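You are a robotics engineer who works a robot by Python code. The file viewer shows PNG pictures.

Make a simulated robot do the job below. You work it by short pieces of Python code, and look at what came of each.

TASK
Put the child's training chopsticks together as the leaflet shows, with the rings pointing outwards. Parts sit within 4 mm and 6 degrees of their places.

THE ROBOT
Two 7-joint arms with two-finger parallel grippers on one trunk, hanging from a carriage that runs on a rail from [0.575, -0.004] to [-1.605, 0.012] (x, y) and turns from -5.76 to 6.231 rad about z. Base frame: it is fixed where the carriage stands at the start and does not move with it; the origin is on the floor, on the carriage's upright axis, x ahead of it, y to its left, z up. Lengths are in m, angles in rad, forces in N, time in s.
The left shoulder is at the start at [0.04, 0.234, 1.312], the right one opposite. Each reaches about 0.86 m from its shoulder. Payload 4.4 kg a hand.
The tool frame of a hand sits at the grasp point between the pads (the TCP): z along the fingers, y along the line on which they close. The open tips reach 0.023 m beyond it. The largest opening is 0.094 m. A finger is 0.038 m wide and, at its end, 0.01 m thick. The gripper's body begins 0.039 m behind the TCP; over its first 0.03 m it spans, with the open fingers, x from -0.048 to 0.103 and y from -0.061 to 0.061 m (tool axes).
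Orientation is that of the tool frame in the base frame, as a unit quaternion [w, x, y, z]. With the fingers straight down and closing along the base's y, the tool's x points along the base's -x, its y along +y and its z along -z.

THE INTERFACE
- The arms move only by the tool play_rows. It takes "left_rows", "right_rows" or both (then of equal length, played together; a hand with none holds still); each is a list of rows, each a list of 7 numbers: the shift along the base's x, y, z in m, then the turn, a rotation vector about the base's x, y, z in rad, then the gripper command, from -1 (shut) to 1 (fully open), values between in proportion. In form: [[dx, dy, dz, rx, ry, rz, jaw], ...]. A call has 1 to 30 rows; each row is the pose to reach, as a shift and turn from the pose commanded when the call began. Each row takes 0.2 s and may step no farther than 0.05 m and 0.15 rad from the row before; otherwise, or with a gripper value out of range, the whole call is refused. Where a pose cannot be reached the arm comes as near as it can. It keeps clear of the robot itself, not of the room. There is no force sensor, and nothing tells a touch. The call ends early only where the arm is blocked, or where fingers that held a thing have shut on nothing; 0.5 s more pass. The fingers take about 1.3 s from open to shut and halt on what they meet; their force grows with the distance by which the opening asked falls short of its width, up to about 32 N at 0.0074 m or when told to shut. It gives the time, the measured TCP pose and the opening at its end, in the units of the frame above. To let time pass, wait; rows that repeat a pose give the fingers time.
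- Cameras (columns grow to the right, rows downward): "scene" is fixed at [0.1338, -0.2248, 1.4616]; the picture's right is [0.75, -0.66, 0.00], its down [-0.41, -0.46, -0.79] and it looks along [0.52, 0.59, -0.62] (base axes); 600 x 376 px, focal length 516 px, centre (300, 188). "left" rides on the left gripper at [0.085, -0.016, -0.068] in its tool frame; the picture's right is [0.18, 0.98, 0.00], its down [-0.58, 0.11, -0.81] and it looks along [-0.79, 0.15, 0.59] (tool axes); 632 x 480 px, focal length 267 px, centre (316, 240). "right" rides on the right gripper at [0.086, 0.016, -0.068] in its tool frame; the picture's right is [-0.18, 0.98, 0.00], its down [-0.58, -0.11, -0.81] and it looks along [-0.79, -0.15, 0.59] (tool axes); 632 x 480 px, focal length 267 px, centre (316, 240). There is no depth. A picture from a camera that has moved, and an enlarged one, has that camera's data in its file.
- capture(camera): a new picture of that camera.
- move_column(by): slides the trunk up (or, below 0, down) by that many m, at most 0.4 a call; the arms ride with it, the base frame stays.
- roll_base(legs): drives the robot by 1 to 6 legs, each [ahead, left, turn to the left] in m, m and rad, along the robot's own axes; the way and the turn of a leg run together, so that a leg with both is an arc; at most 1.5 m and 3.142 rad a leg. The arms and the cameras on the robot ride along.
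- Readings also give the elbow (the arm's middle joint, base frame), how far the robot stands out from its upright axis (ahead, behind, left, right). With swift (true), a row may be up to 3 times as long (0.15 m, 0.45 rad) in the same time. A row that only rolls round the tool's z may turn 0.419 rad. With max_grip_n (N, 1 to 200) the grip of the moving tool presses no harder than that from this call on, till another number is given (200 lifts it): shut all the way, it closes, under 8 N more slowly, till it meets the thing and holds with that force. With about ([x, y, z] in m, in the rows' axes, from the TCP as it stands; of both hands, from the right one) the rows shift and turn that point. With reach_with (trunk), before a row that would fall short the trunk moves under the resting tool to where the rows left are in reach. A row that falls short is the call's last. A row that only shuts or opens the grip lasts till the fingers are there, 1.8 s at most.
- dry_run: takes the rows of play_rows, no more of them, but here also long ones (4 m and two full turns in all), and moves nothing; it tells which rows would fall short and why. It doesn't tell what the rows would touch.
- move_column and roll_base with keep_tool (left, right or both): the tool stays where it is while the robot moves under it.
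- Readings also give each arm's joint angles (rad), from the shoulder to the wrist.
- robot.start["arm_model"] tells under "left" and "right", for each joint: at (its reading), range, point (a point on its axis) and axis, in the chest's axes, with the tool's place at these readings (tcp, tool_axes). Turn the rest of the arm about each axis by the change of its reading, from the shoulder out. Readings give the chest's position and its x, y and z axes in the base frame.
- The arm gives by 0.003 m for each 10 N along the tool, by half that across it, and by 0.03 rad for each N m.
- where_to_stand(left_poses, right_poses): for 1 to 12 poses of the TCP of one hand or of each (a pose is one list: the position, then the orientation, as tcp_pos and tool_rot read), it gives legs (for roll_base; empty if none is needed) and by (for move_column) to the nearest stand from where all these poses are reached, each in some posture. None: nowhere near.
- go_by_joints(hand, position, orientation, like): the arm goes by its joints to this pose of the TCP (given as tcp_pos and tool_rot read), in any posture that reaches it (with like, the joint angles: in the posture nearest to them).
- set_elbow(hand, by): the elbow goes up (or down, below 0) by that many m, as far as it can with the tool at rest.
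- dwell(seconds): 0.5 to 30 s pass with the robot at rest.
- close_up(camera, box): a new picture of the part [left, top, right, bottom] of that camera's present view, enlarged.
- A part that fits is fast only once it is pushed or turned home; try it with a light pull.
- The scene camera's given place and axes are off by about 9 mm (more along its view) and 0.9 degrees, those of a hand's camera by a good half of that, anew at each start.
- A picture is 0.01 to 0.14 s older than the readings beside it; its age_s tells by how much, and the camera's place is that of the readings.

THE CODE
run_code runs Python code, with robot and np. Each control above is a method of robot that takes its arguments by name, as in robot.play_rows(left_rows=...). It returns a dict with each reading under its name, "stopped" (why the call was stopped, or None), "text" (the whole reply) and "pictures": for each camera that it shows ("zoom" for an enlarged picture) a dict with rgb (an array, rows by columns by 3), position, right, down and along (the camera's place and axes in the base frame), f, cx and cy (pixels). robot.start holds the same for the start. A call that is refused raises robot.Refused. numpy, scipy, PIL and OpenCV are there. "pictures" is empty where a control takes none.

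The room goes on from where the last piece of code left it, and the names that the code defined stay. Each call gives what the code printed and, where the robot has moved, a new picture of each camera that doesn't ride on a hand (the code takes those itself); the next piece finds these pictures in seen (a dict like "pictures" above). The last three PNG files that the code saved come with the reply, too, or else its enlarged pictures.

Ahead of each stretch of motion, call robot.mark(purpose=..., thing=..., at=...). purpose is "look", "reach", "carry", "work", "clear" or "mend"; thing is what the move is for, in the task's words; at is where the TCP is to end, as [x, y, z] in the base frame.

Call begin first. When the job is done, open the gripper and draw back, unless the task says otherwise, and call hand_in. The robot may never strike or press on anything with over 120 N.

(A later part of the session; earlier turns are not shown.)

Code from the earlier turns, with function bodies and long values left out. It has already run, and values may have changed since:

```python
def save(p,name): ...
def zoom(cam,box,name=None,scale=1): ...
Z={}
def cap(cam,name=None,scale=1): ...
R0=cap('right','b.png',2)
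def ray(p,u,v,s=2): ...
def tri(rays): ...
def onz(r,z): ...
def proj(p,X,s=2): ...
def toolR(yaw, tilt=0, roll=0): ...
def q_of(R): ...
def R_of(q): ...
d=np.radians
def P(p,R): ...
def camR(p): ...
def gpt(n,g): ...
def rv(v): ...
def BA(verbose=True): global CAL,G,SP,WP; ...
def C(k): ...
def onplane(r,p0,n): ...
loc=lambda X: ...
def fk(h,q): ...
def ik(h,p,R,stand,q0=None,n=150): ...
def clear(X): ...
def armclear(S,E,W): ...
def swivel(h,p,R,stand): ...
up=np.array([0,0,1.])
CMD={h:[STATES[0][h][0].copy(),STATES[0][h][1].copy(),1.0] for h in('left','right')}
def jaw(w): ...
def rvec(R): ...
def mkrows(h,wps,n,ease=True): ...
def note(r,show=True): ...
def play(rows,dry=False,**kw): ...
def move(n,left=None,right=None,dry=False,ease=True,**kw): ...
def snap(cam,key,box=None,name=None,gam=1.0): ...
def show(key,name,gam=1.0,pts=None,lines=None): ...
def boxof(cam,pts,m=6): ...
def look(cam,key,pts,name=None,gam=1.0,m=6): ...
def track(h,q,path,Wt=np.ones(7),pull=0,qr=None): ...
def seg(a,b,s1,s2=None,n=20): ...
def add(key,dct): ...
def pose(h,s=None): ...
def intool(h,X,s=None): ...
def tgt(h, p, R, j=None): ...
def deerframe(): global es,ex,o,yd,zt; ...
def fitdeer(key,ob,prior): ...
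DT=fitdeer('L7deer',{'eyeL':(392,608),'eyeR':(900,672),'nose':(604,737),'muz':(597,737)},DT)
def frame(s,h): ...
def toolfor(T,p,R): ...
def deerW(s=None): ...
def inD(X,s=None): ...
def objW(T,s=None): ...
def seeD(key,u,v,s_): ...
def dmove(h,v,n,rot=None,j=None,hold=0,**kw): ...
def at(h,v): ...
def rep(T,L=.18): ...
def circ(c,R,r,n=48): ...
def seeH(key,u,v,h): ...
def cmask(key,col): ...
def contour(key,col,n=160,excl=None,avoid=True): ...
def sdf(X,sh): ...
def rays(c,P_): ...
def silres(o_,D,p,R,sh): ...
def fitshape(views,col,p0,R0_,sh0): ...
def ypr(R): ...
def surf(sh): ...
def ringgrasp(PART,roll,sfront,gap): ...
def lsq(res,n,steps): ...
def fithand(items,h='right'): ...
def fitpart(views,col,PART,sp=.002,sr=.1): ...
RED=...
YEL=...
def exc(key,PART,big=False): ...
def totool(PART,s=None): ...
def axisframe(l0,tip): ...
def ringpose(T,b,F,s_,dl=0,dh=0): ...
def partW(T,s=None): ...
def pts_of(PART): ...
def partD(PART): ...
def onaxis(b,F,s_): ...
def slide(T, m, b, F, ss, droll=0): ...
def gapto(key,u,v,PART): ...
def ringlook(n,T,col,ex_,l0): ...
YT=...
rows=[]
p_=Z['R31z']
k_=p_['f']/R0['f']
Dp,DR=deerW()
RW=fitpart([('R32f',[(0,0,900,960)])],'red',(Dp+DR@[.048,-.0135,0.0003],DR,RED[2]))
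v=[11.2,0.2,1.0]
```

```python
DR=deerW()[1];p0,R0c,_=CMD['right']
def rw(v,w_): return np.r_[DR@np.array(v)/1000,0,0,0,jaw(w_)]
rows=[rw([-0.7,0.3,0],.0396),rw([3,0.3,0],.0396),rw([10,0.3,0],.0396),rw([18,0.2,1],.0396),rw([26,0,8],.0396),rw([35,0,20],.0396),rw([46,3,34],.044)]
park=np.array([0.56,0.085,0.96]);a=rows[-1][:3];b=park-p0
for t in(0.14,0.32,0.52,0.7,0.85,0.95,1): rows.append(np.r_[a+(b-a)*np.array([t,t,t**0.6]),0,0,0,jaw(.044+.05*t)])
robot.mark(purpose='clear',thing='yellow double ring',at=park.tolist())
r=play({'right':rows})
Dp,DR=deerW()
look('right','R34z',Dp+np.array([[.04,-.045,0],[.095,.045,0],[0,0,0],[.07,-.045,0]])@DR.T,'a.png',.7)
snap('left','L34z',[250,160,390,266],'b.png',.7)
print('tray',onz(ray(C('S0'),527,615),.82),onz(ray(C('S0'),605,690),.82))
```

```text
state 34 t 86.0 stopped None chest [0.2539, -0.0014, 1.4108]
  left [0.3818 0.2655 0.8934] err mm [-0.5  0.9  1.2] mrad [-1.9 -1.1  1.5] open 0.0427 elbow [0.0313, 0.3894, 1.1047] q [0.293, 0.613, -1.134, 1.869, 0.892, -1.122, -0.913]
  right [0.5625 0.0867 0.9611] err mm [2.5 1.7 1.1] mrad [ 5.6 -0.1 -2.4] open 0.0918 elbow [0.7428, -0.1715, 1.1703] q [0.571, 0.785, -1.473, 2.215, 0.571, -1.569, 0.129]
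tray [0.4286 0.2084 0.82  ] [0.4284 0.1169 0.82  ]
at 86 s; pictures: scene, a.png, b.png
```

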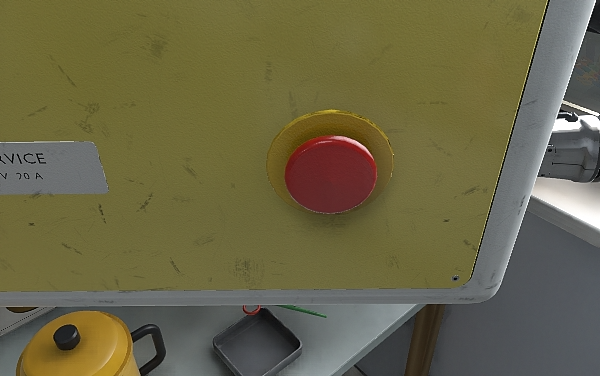

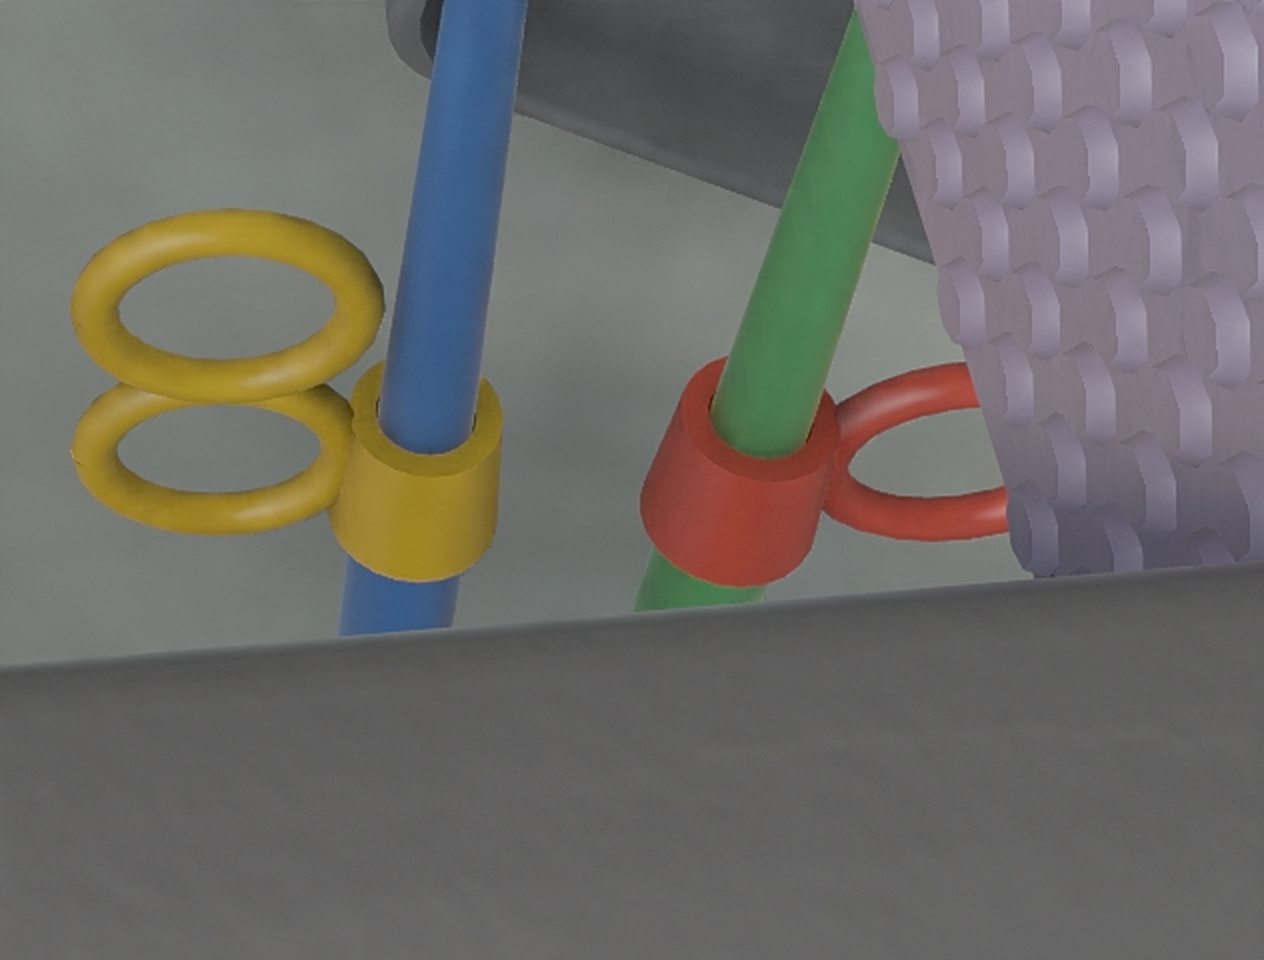

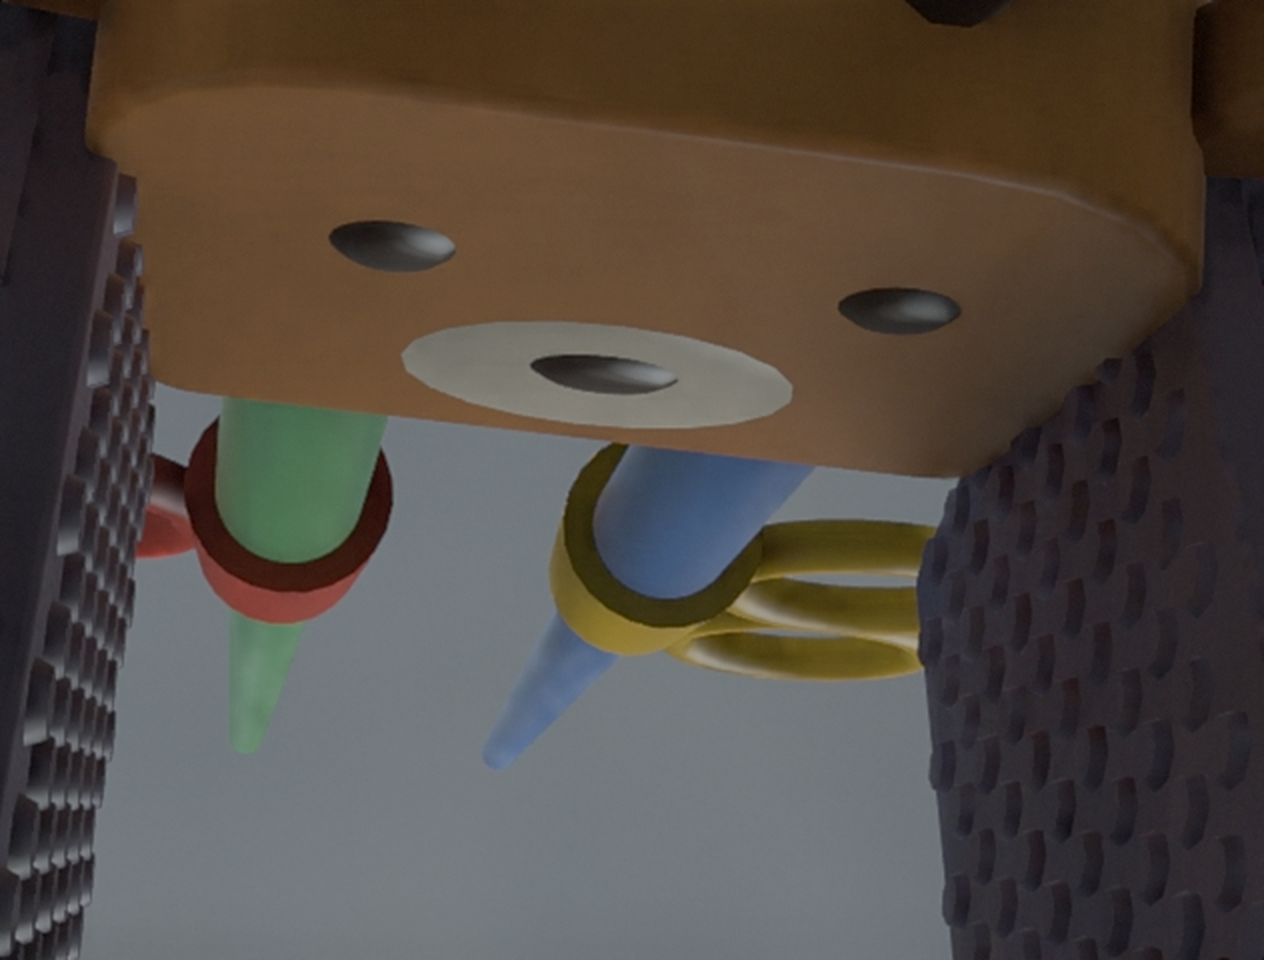

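```python
RW=fitpart([('R34z',[(690,0,835,465),(940,0,1264,960)])],'red',(Dp+DR@[.048,-.0135,0.0003],DR,RED[2]));print('red',partD(RW))
YW=fitpart([('R34z',[(370,0,490,460)])],'yel',(Dp+DR@[.048,.0135,0.0003],DR,YEL[2]));print('yellow',partD(YW))
yf=d(-74);RF=frame([np.cos(yf),np.sin(yf),0],up);HF=np.array([0.492,0.248,0.8086])
pf,Rf=toolfor(DT,HF,RF);off=np.array([0,0.0003,0.0006]);p0=CMD['left'][0]
w=[(np.r_[p0[:2]+0.7*(pf-p0)[:2],p0[2]-0.012],rv(0.8*rvec(Rf@CMD['left'][1].T))@CMD['left'][1],None),(pf-off+[0,0,0.022],Rf,None),(pf-off+[0,0,0.003],Rf,None)]
rows=mkrows('left',w,12);rows=np.vstack([rows,rows[-1]-[0,0,.002,0,0,0,0],rows[-1]-[0,0,.003,0,0,0,0]])
r=play({'left':rows},dry=True)
if 'every row' in r['text'] and abs(partD(RW)[1][2])<3 and abs(partD(YW)[1][2])<3:
    robot.mark(purpose='carry',thing='training chopsticks',at=pf.tolist())
    r=play({'left':rows});print(deerW()[0],ypr(deerW()[1]))
    Dp,DR=deerW()
    look('right','R35z',Dp+np.array([[.04,-.045,0],[.095,.045,0],[-.02,0,0],[.07,-.045,0]])@DR.T,'a.png',.7)
    snap('left','L35z',[250,120,390,226],'b.png',.7)
```

```text
part corr mm [ 1.098   0.1614 -0.0308] deg (own axes) [ 0.6615 -0.3989 -1.0935] med 0.04107853372400813
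red (array([ 48.4107, -12.4691,   0.2683]), array([-1.0958, -0.3926,  0.6653]))
part corr mm [ 2.0665 -0.1292  0.4013] deg (own axes) [-0.4263  0.0016  0.5707] med 0.04120989828653885
yellow (array([49.1486, 15.2232,  0.6988]), array([ 0.5707,  0.0038, -0.4263]))
dry: every row is in reach
state 35 t 89.1 stopped None chest [0.2537, -0.0012, 1.4108]
  left [0.4868 0.2629 0.8323] err mm [-0.7 -0.4  1.6] mrad [1.6 0.4 2. ] open 0.0427 elbow [0.1595, 0.3657, 1.0883] q [0.468, 0.29, -1.22, 1.351, 1.03, -1.124, -1.295]
  right [0.5618 0.0868 0.961 ] err mm [1.8 1.8 1. ] mrad [ 5.6 -0.1 -2.4] open 0.0918 elbow [0.7434, -0.1672, 1.1686] q [0.571, 0.784, -1.473, 2.213, 0.571, -1.571, 0.129]
[0.4914 0.2473 0.8096] [-73.8827   0.0945   0.006 ]
at 89 s; pictures: scene, a.png, b.png
```

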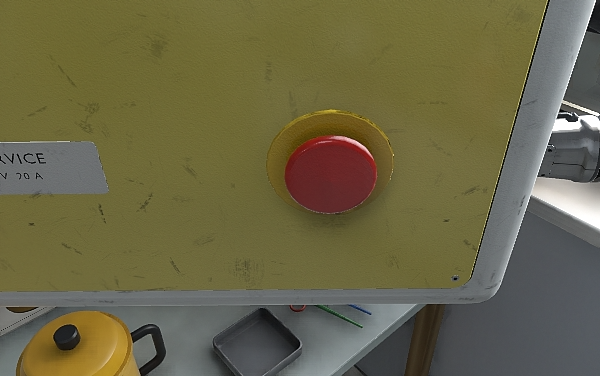

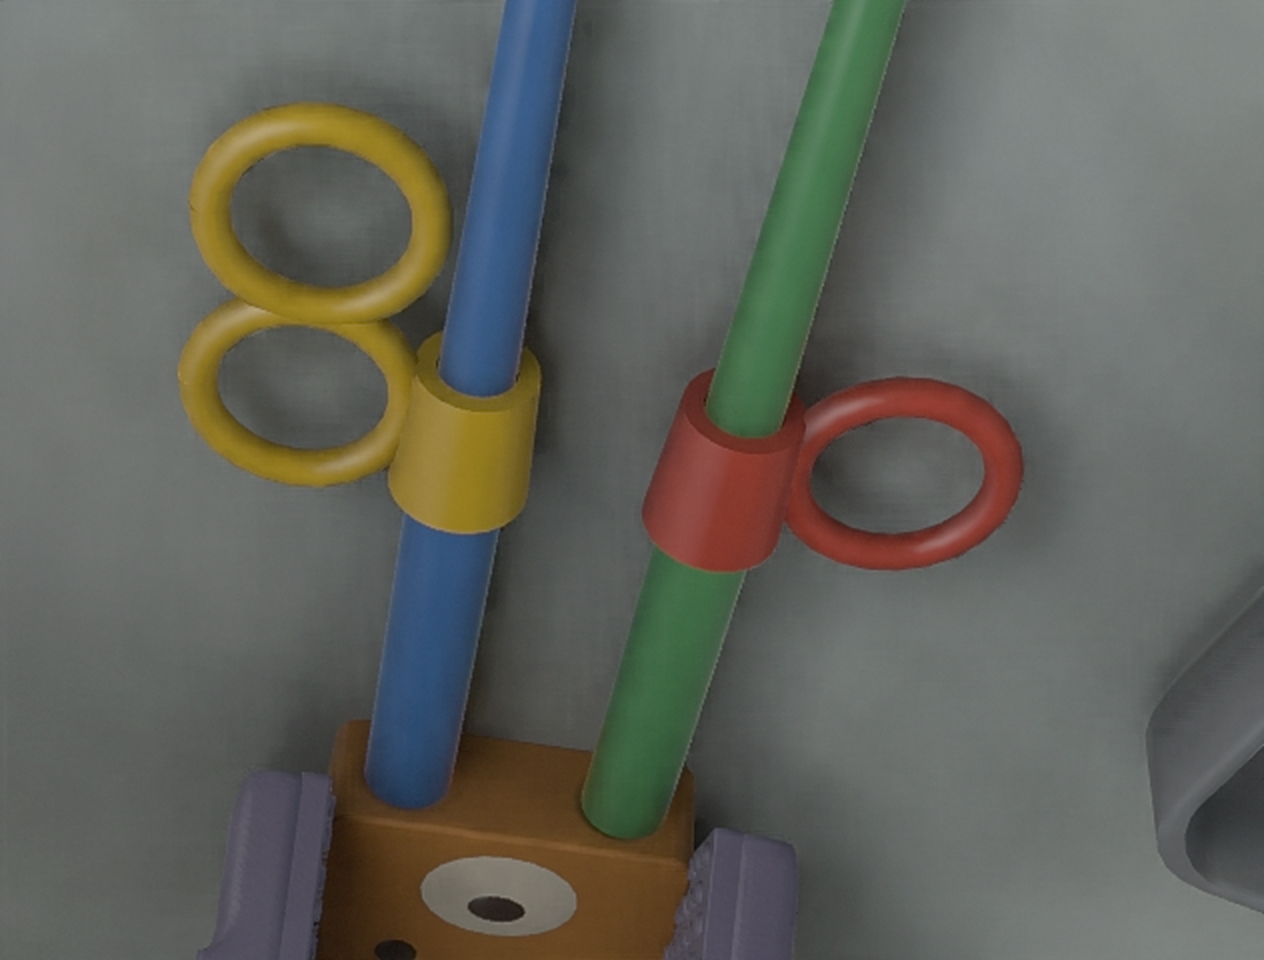

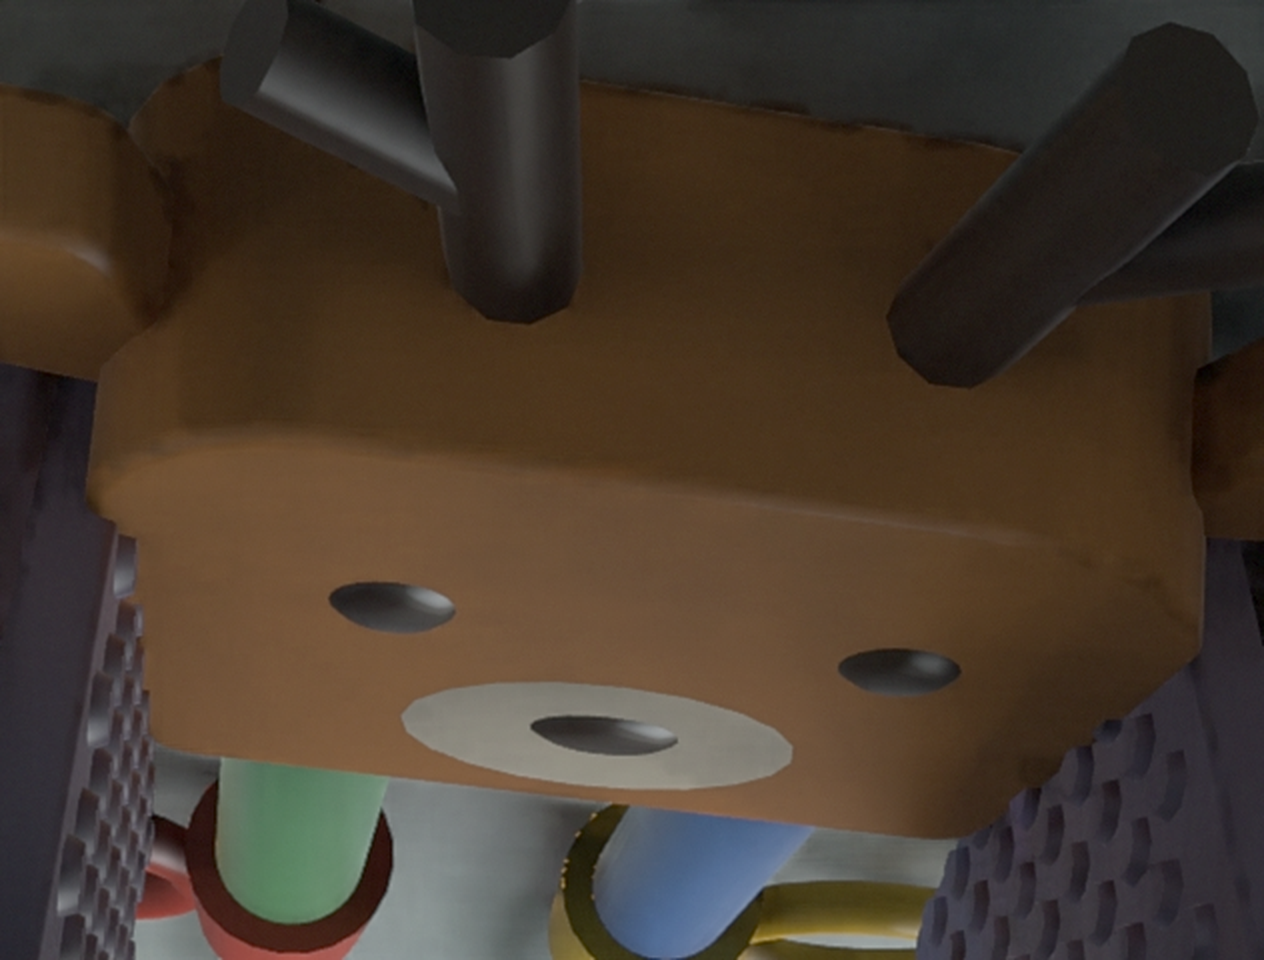

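```python
zt_=CMD['left'][1][:,2]
rows=[[0,0,-0.0011,0,0,0,-1],[0,0,-0.0011,0,0,0,jaw(0.058)]]
for a,b,w_ in[(0.004,0,.058),(0.012,0,.06),(0.024,0.001,.068),(0.035,0.005,.08),(0.042,0.011,.09),(0.044,0.015,.094)]:
    rows.append(list(np.r_[-a*zt_+b*up,0,0,0,jaw(w_)]))
end=CMD['left'][0]+np.array(rows[-1][:3])
robot.mark(purpose='clear',thing='training chopsticks',at=end.tolist())
r=play({'left':rows})
p_=Z['R35z'];k_=p_['f']/R0['f'];RBOX=[316-p_['cx']/k_,240-p_['cy']/k_,316+(632-p_['cx'])/k_,240+(480-p_['cy'])/k_]
snap('right','R36z',RBOX,'a.png',.7);snap('left','L36',None,'b.png',.8)
look('left','L36z',Dp+np.array([[.04,-.045,0],[.095,.045,0],[.04,.045,0],[-.03,0,0],[.16,0,0]])@DR.T,'c.png',.7)
```

```text
state 36 t 91.4 stopped None chest [0.2538, -0.0013, 1.4108]
  left [0.4817 0.2835 0.8852] err mm [0.  0.9 0.4] mrad [ 2.4 -5.1  3.4] open 0.0939 elbow [0.1449, 0.3931, 1.1022] q [0.504, 0.377, -1.189, 1.536, 1.056, -1.22, -1.215]
  right [0.5619 0.0866 0.961 ] err mm [1.9 1.6 1. ] mrad [ 5.6 -0.1 -2.4] open 0.0918 elbow [0.7434, -0.1672, 1.1686] q [0.571, 0.784, -1.473, 2.213, 0.571, -1.571, 0.129]
at 91 s; pictures: scene, a.png, b.png, c.png
```

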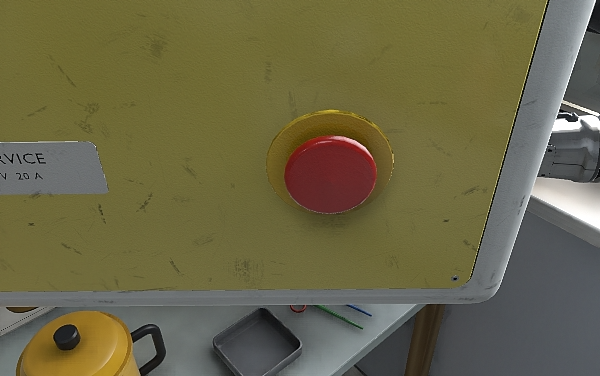

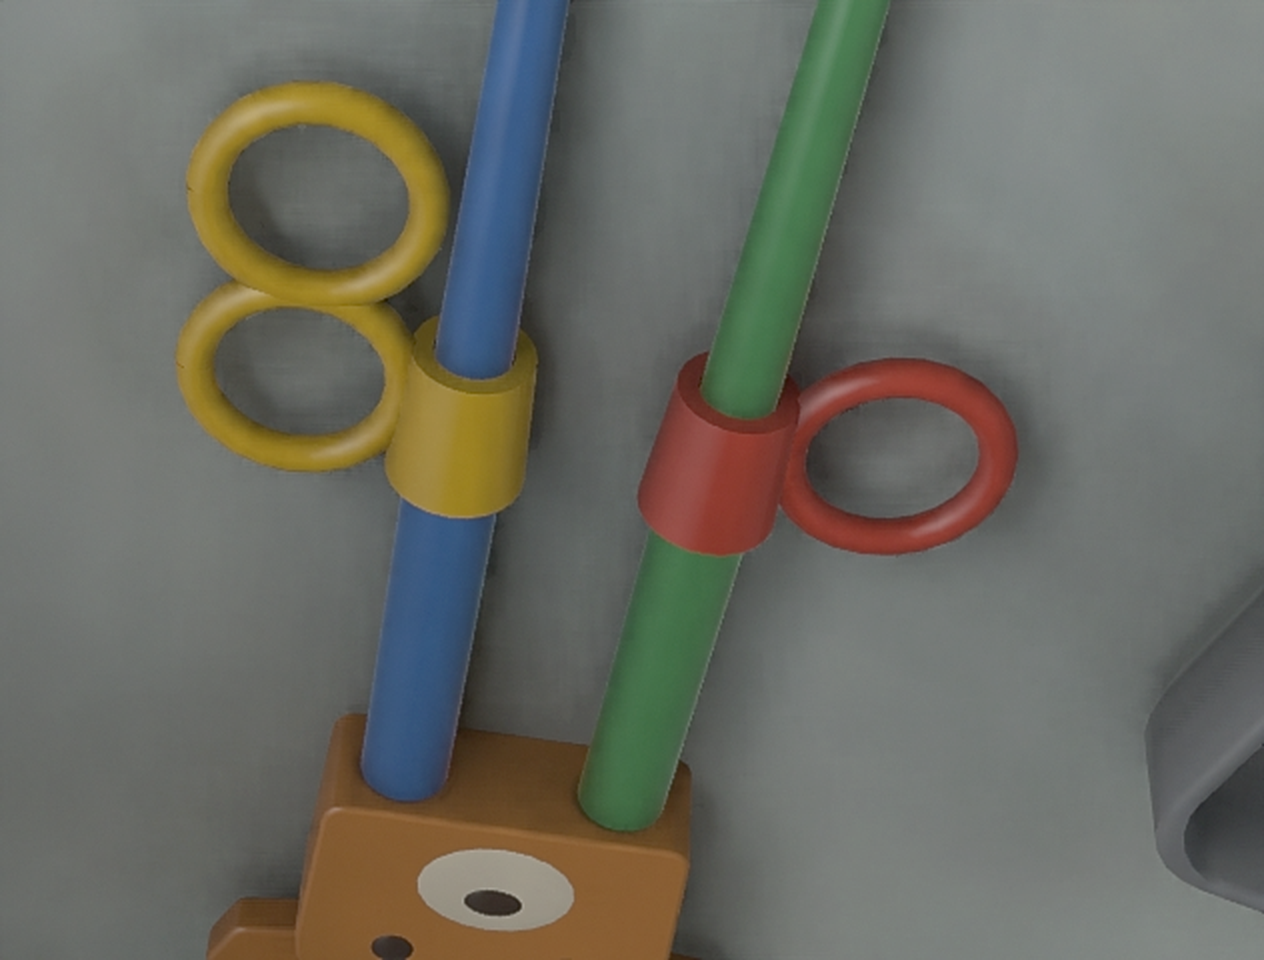

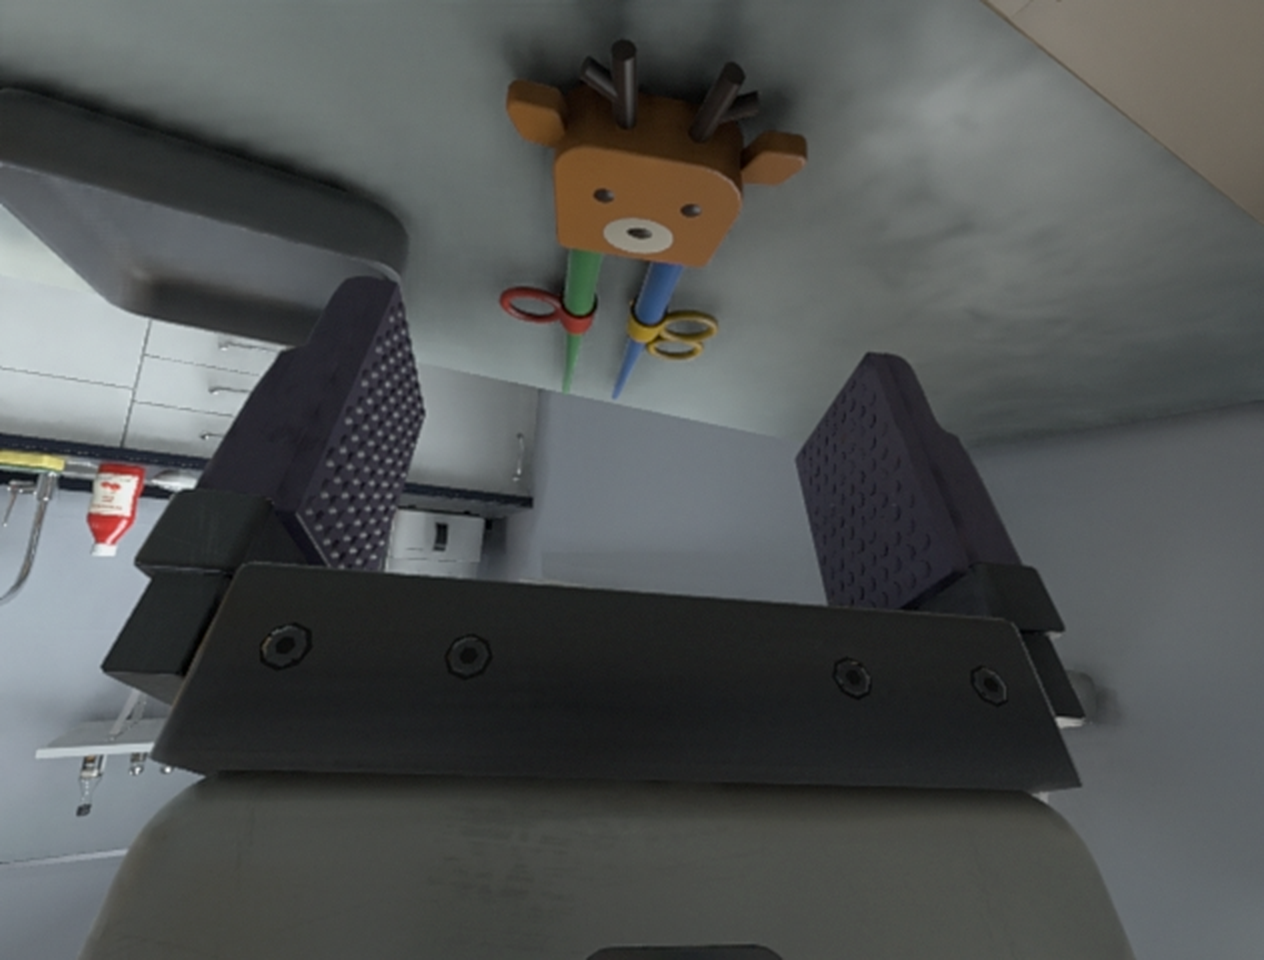

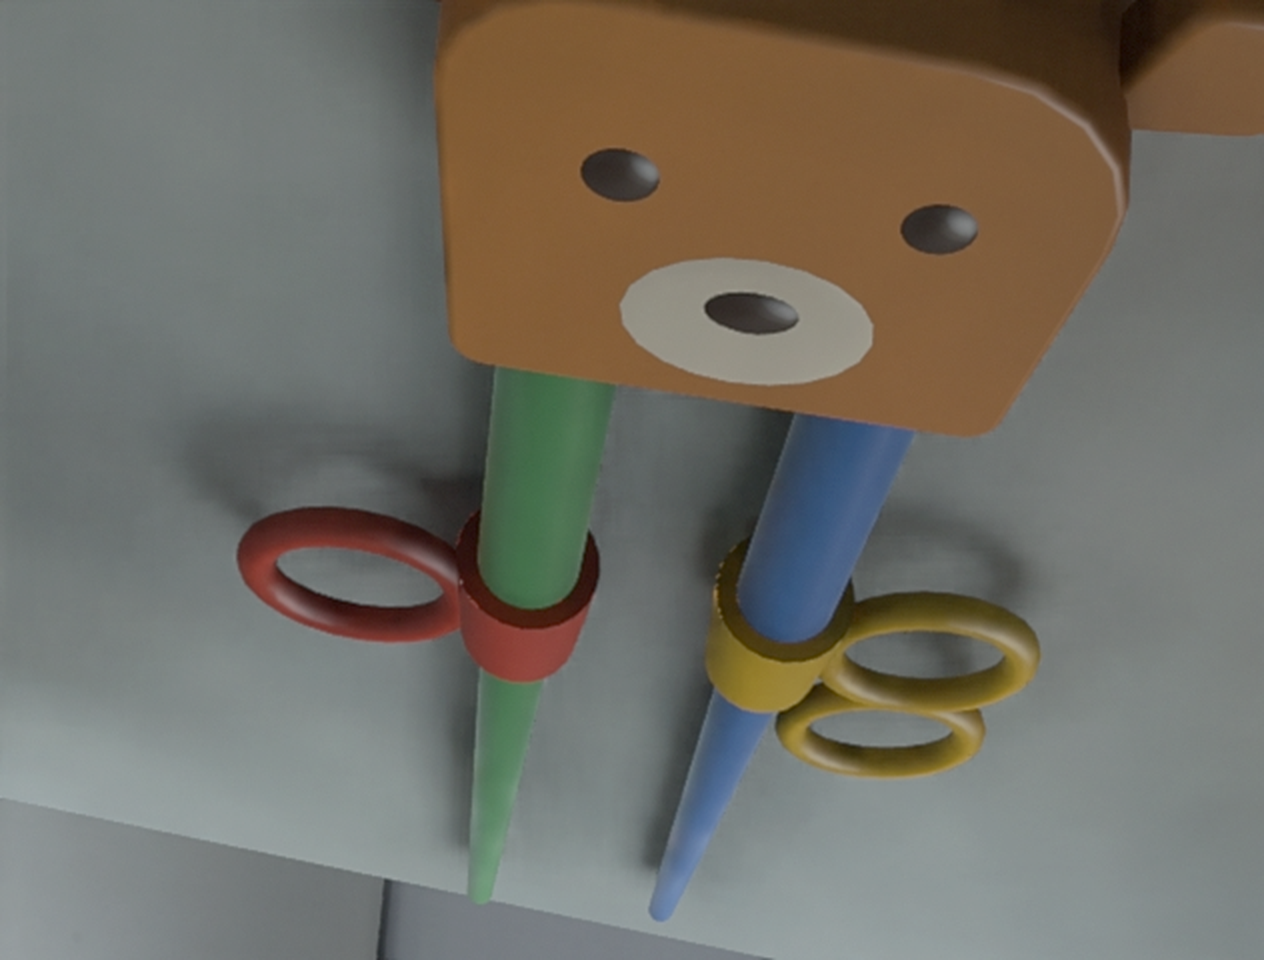

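```python
robot.mark(purpose='clear',thing='training chopsticks',at=(CMD['left'][0]+[0,0,0.1]).tolist())
r=robot.move_column(by=0.10);note(r,False);print(r['stopped'],r['left_tcp_pos'],r['right_tcp_pos'])
look('scene','S37',Dp+np.array([[.04,-.045,0],[.095,.045,0],[-.055,.03,0],[-.055,-.03,0],[.165,.015,0],[.165,-.015,0]])@DR.T,'a.png',.8)
for col,l0,sh,e1,e2 in(('red',-.0135,RED[2],[(690,330,800,430)],[(470,490,595,620)]),('yel',.0135,YEL[2],[(430,300,525,390)],[(730,520,860,650)])):
    W_=fitpart([('R36z',e1),('L36z',e2+[(0,0,1264,450)])],col,(Dp+DR@[.048,l0,-.001],DR,sh));print(col,(W_[0]-Dp)@DR*1000,ypr(DR.T@W_[1]))
```

```text
None [0.4808, 0.2823, 0.9846] [0.561, 0.0865, 1.0589]
part corr mm [ 0.89    0.445  -0.8497] deg (own axes) [ 0.4804  0.9937 -0.3585] med 0.16322807454334867
red [ 47.8209 -12.5216  -1.8501] [-0.3544  0.9952  0.4774]
part corr mm [ 1.3469  0.6676 -1.0069] deg (own axes) [0.1053 1.1873 0.1764] med 0.16754302814470948
yel [47.7342 14.9791 -2.0075] [0.1775 1.1872 0.1072]
at 93 s; pictures: scene, a.png
```

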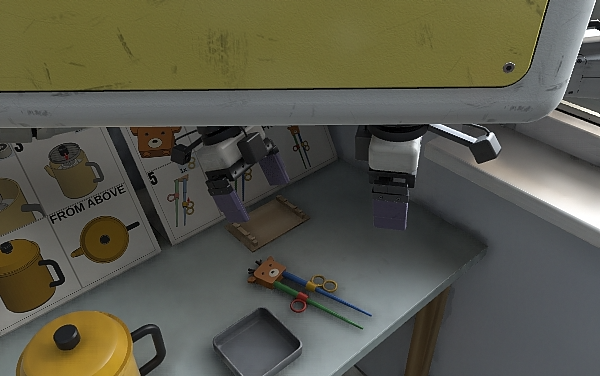

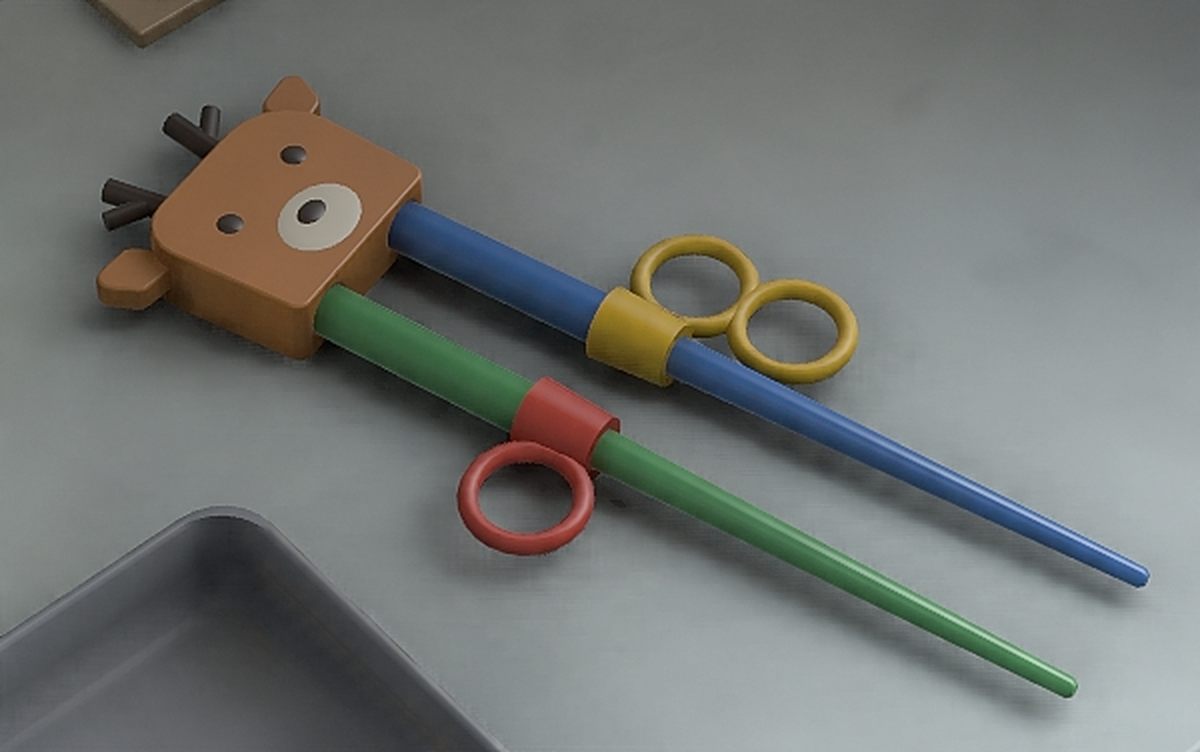

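Request:
hand_in()

```text
Handed in.
```

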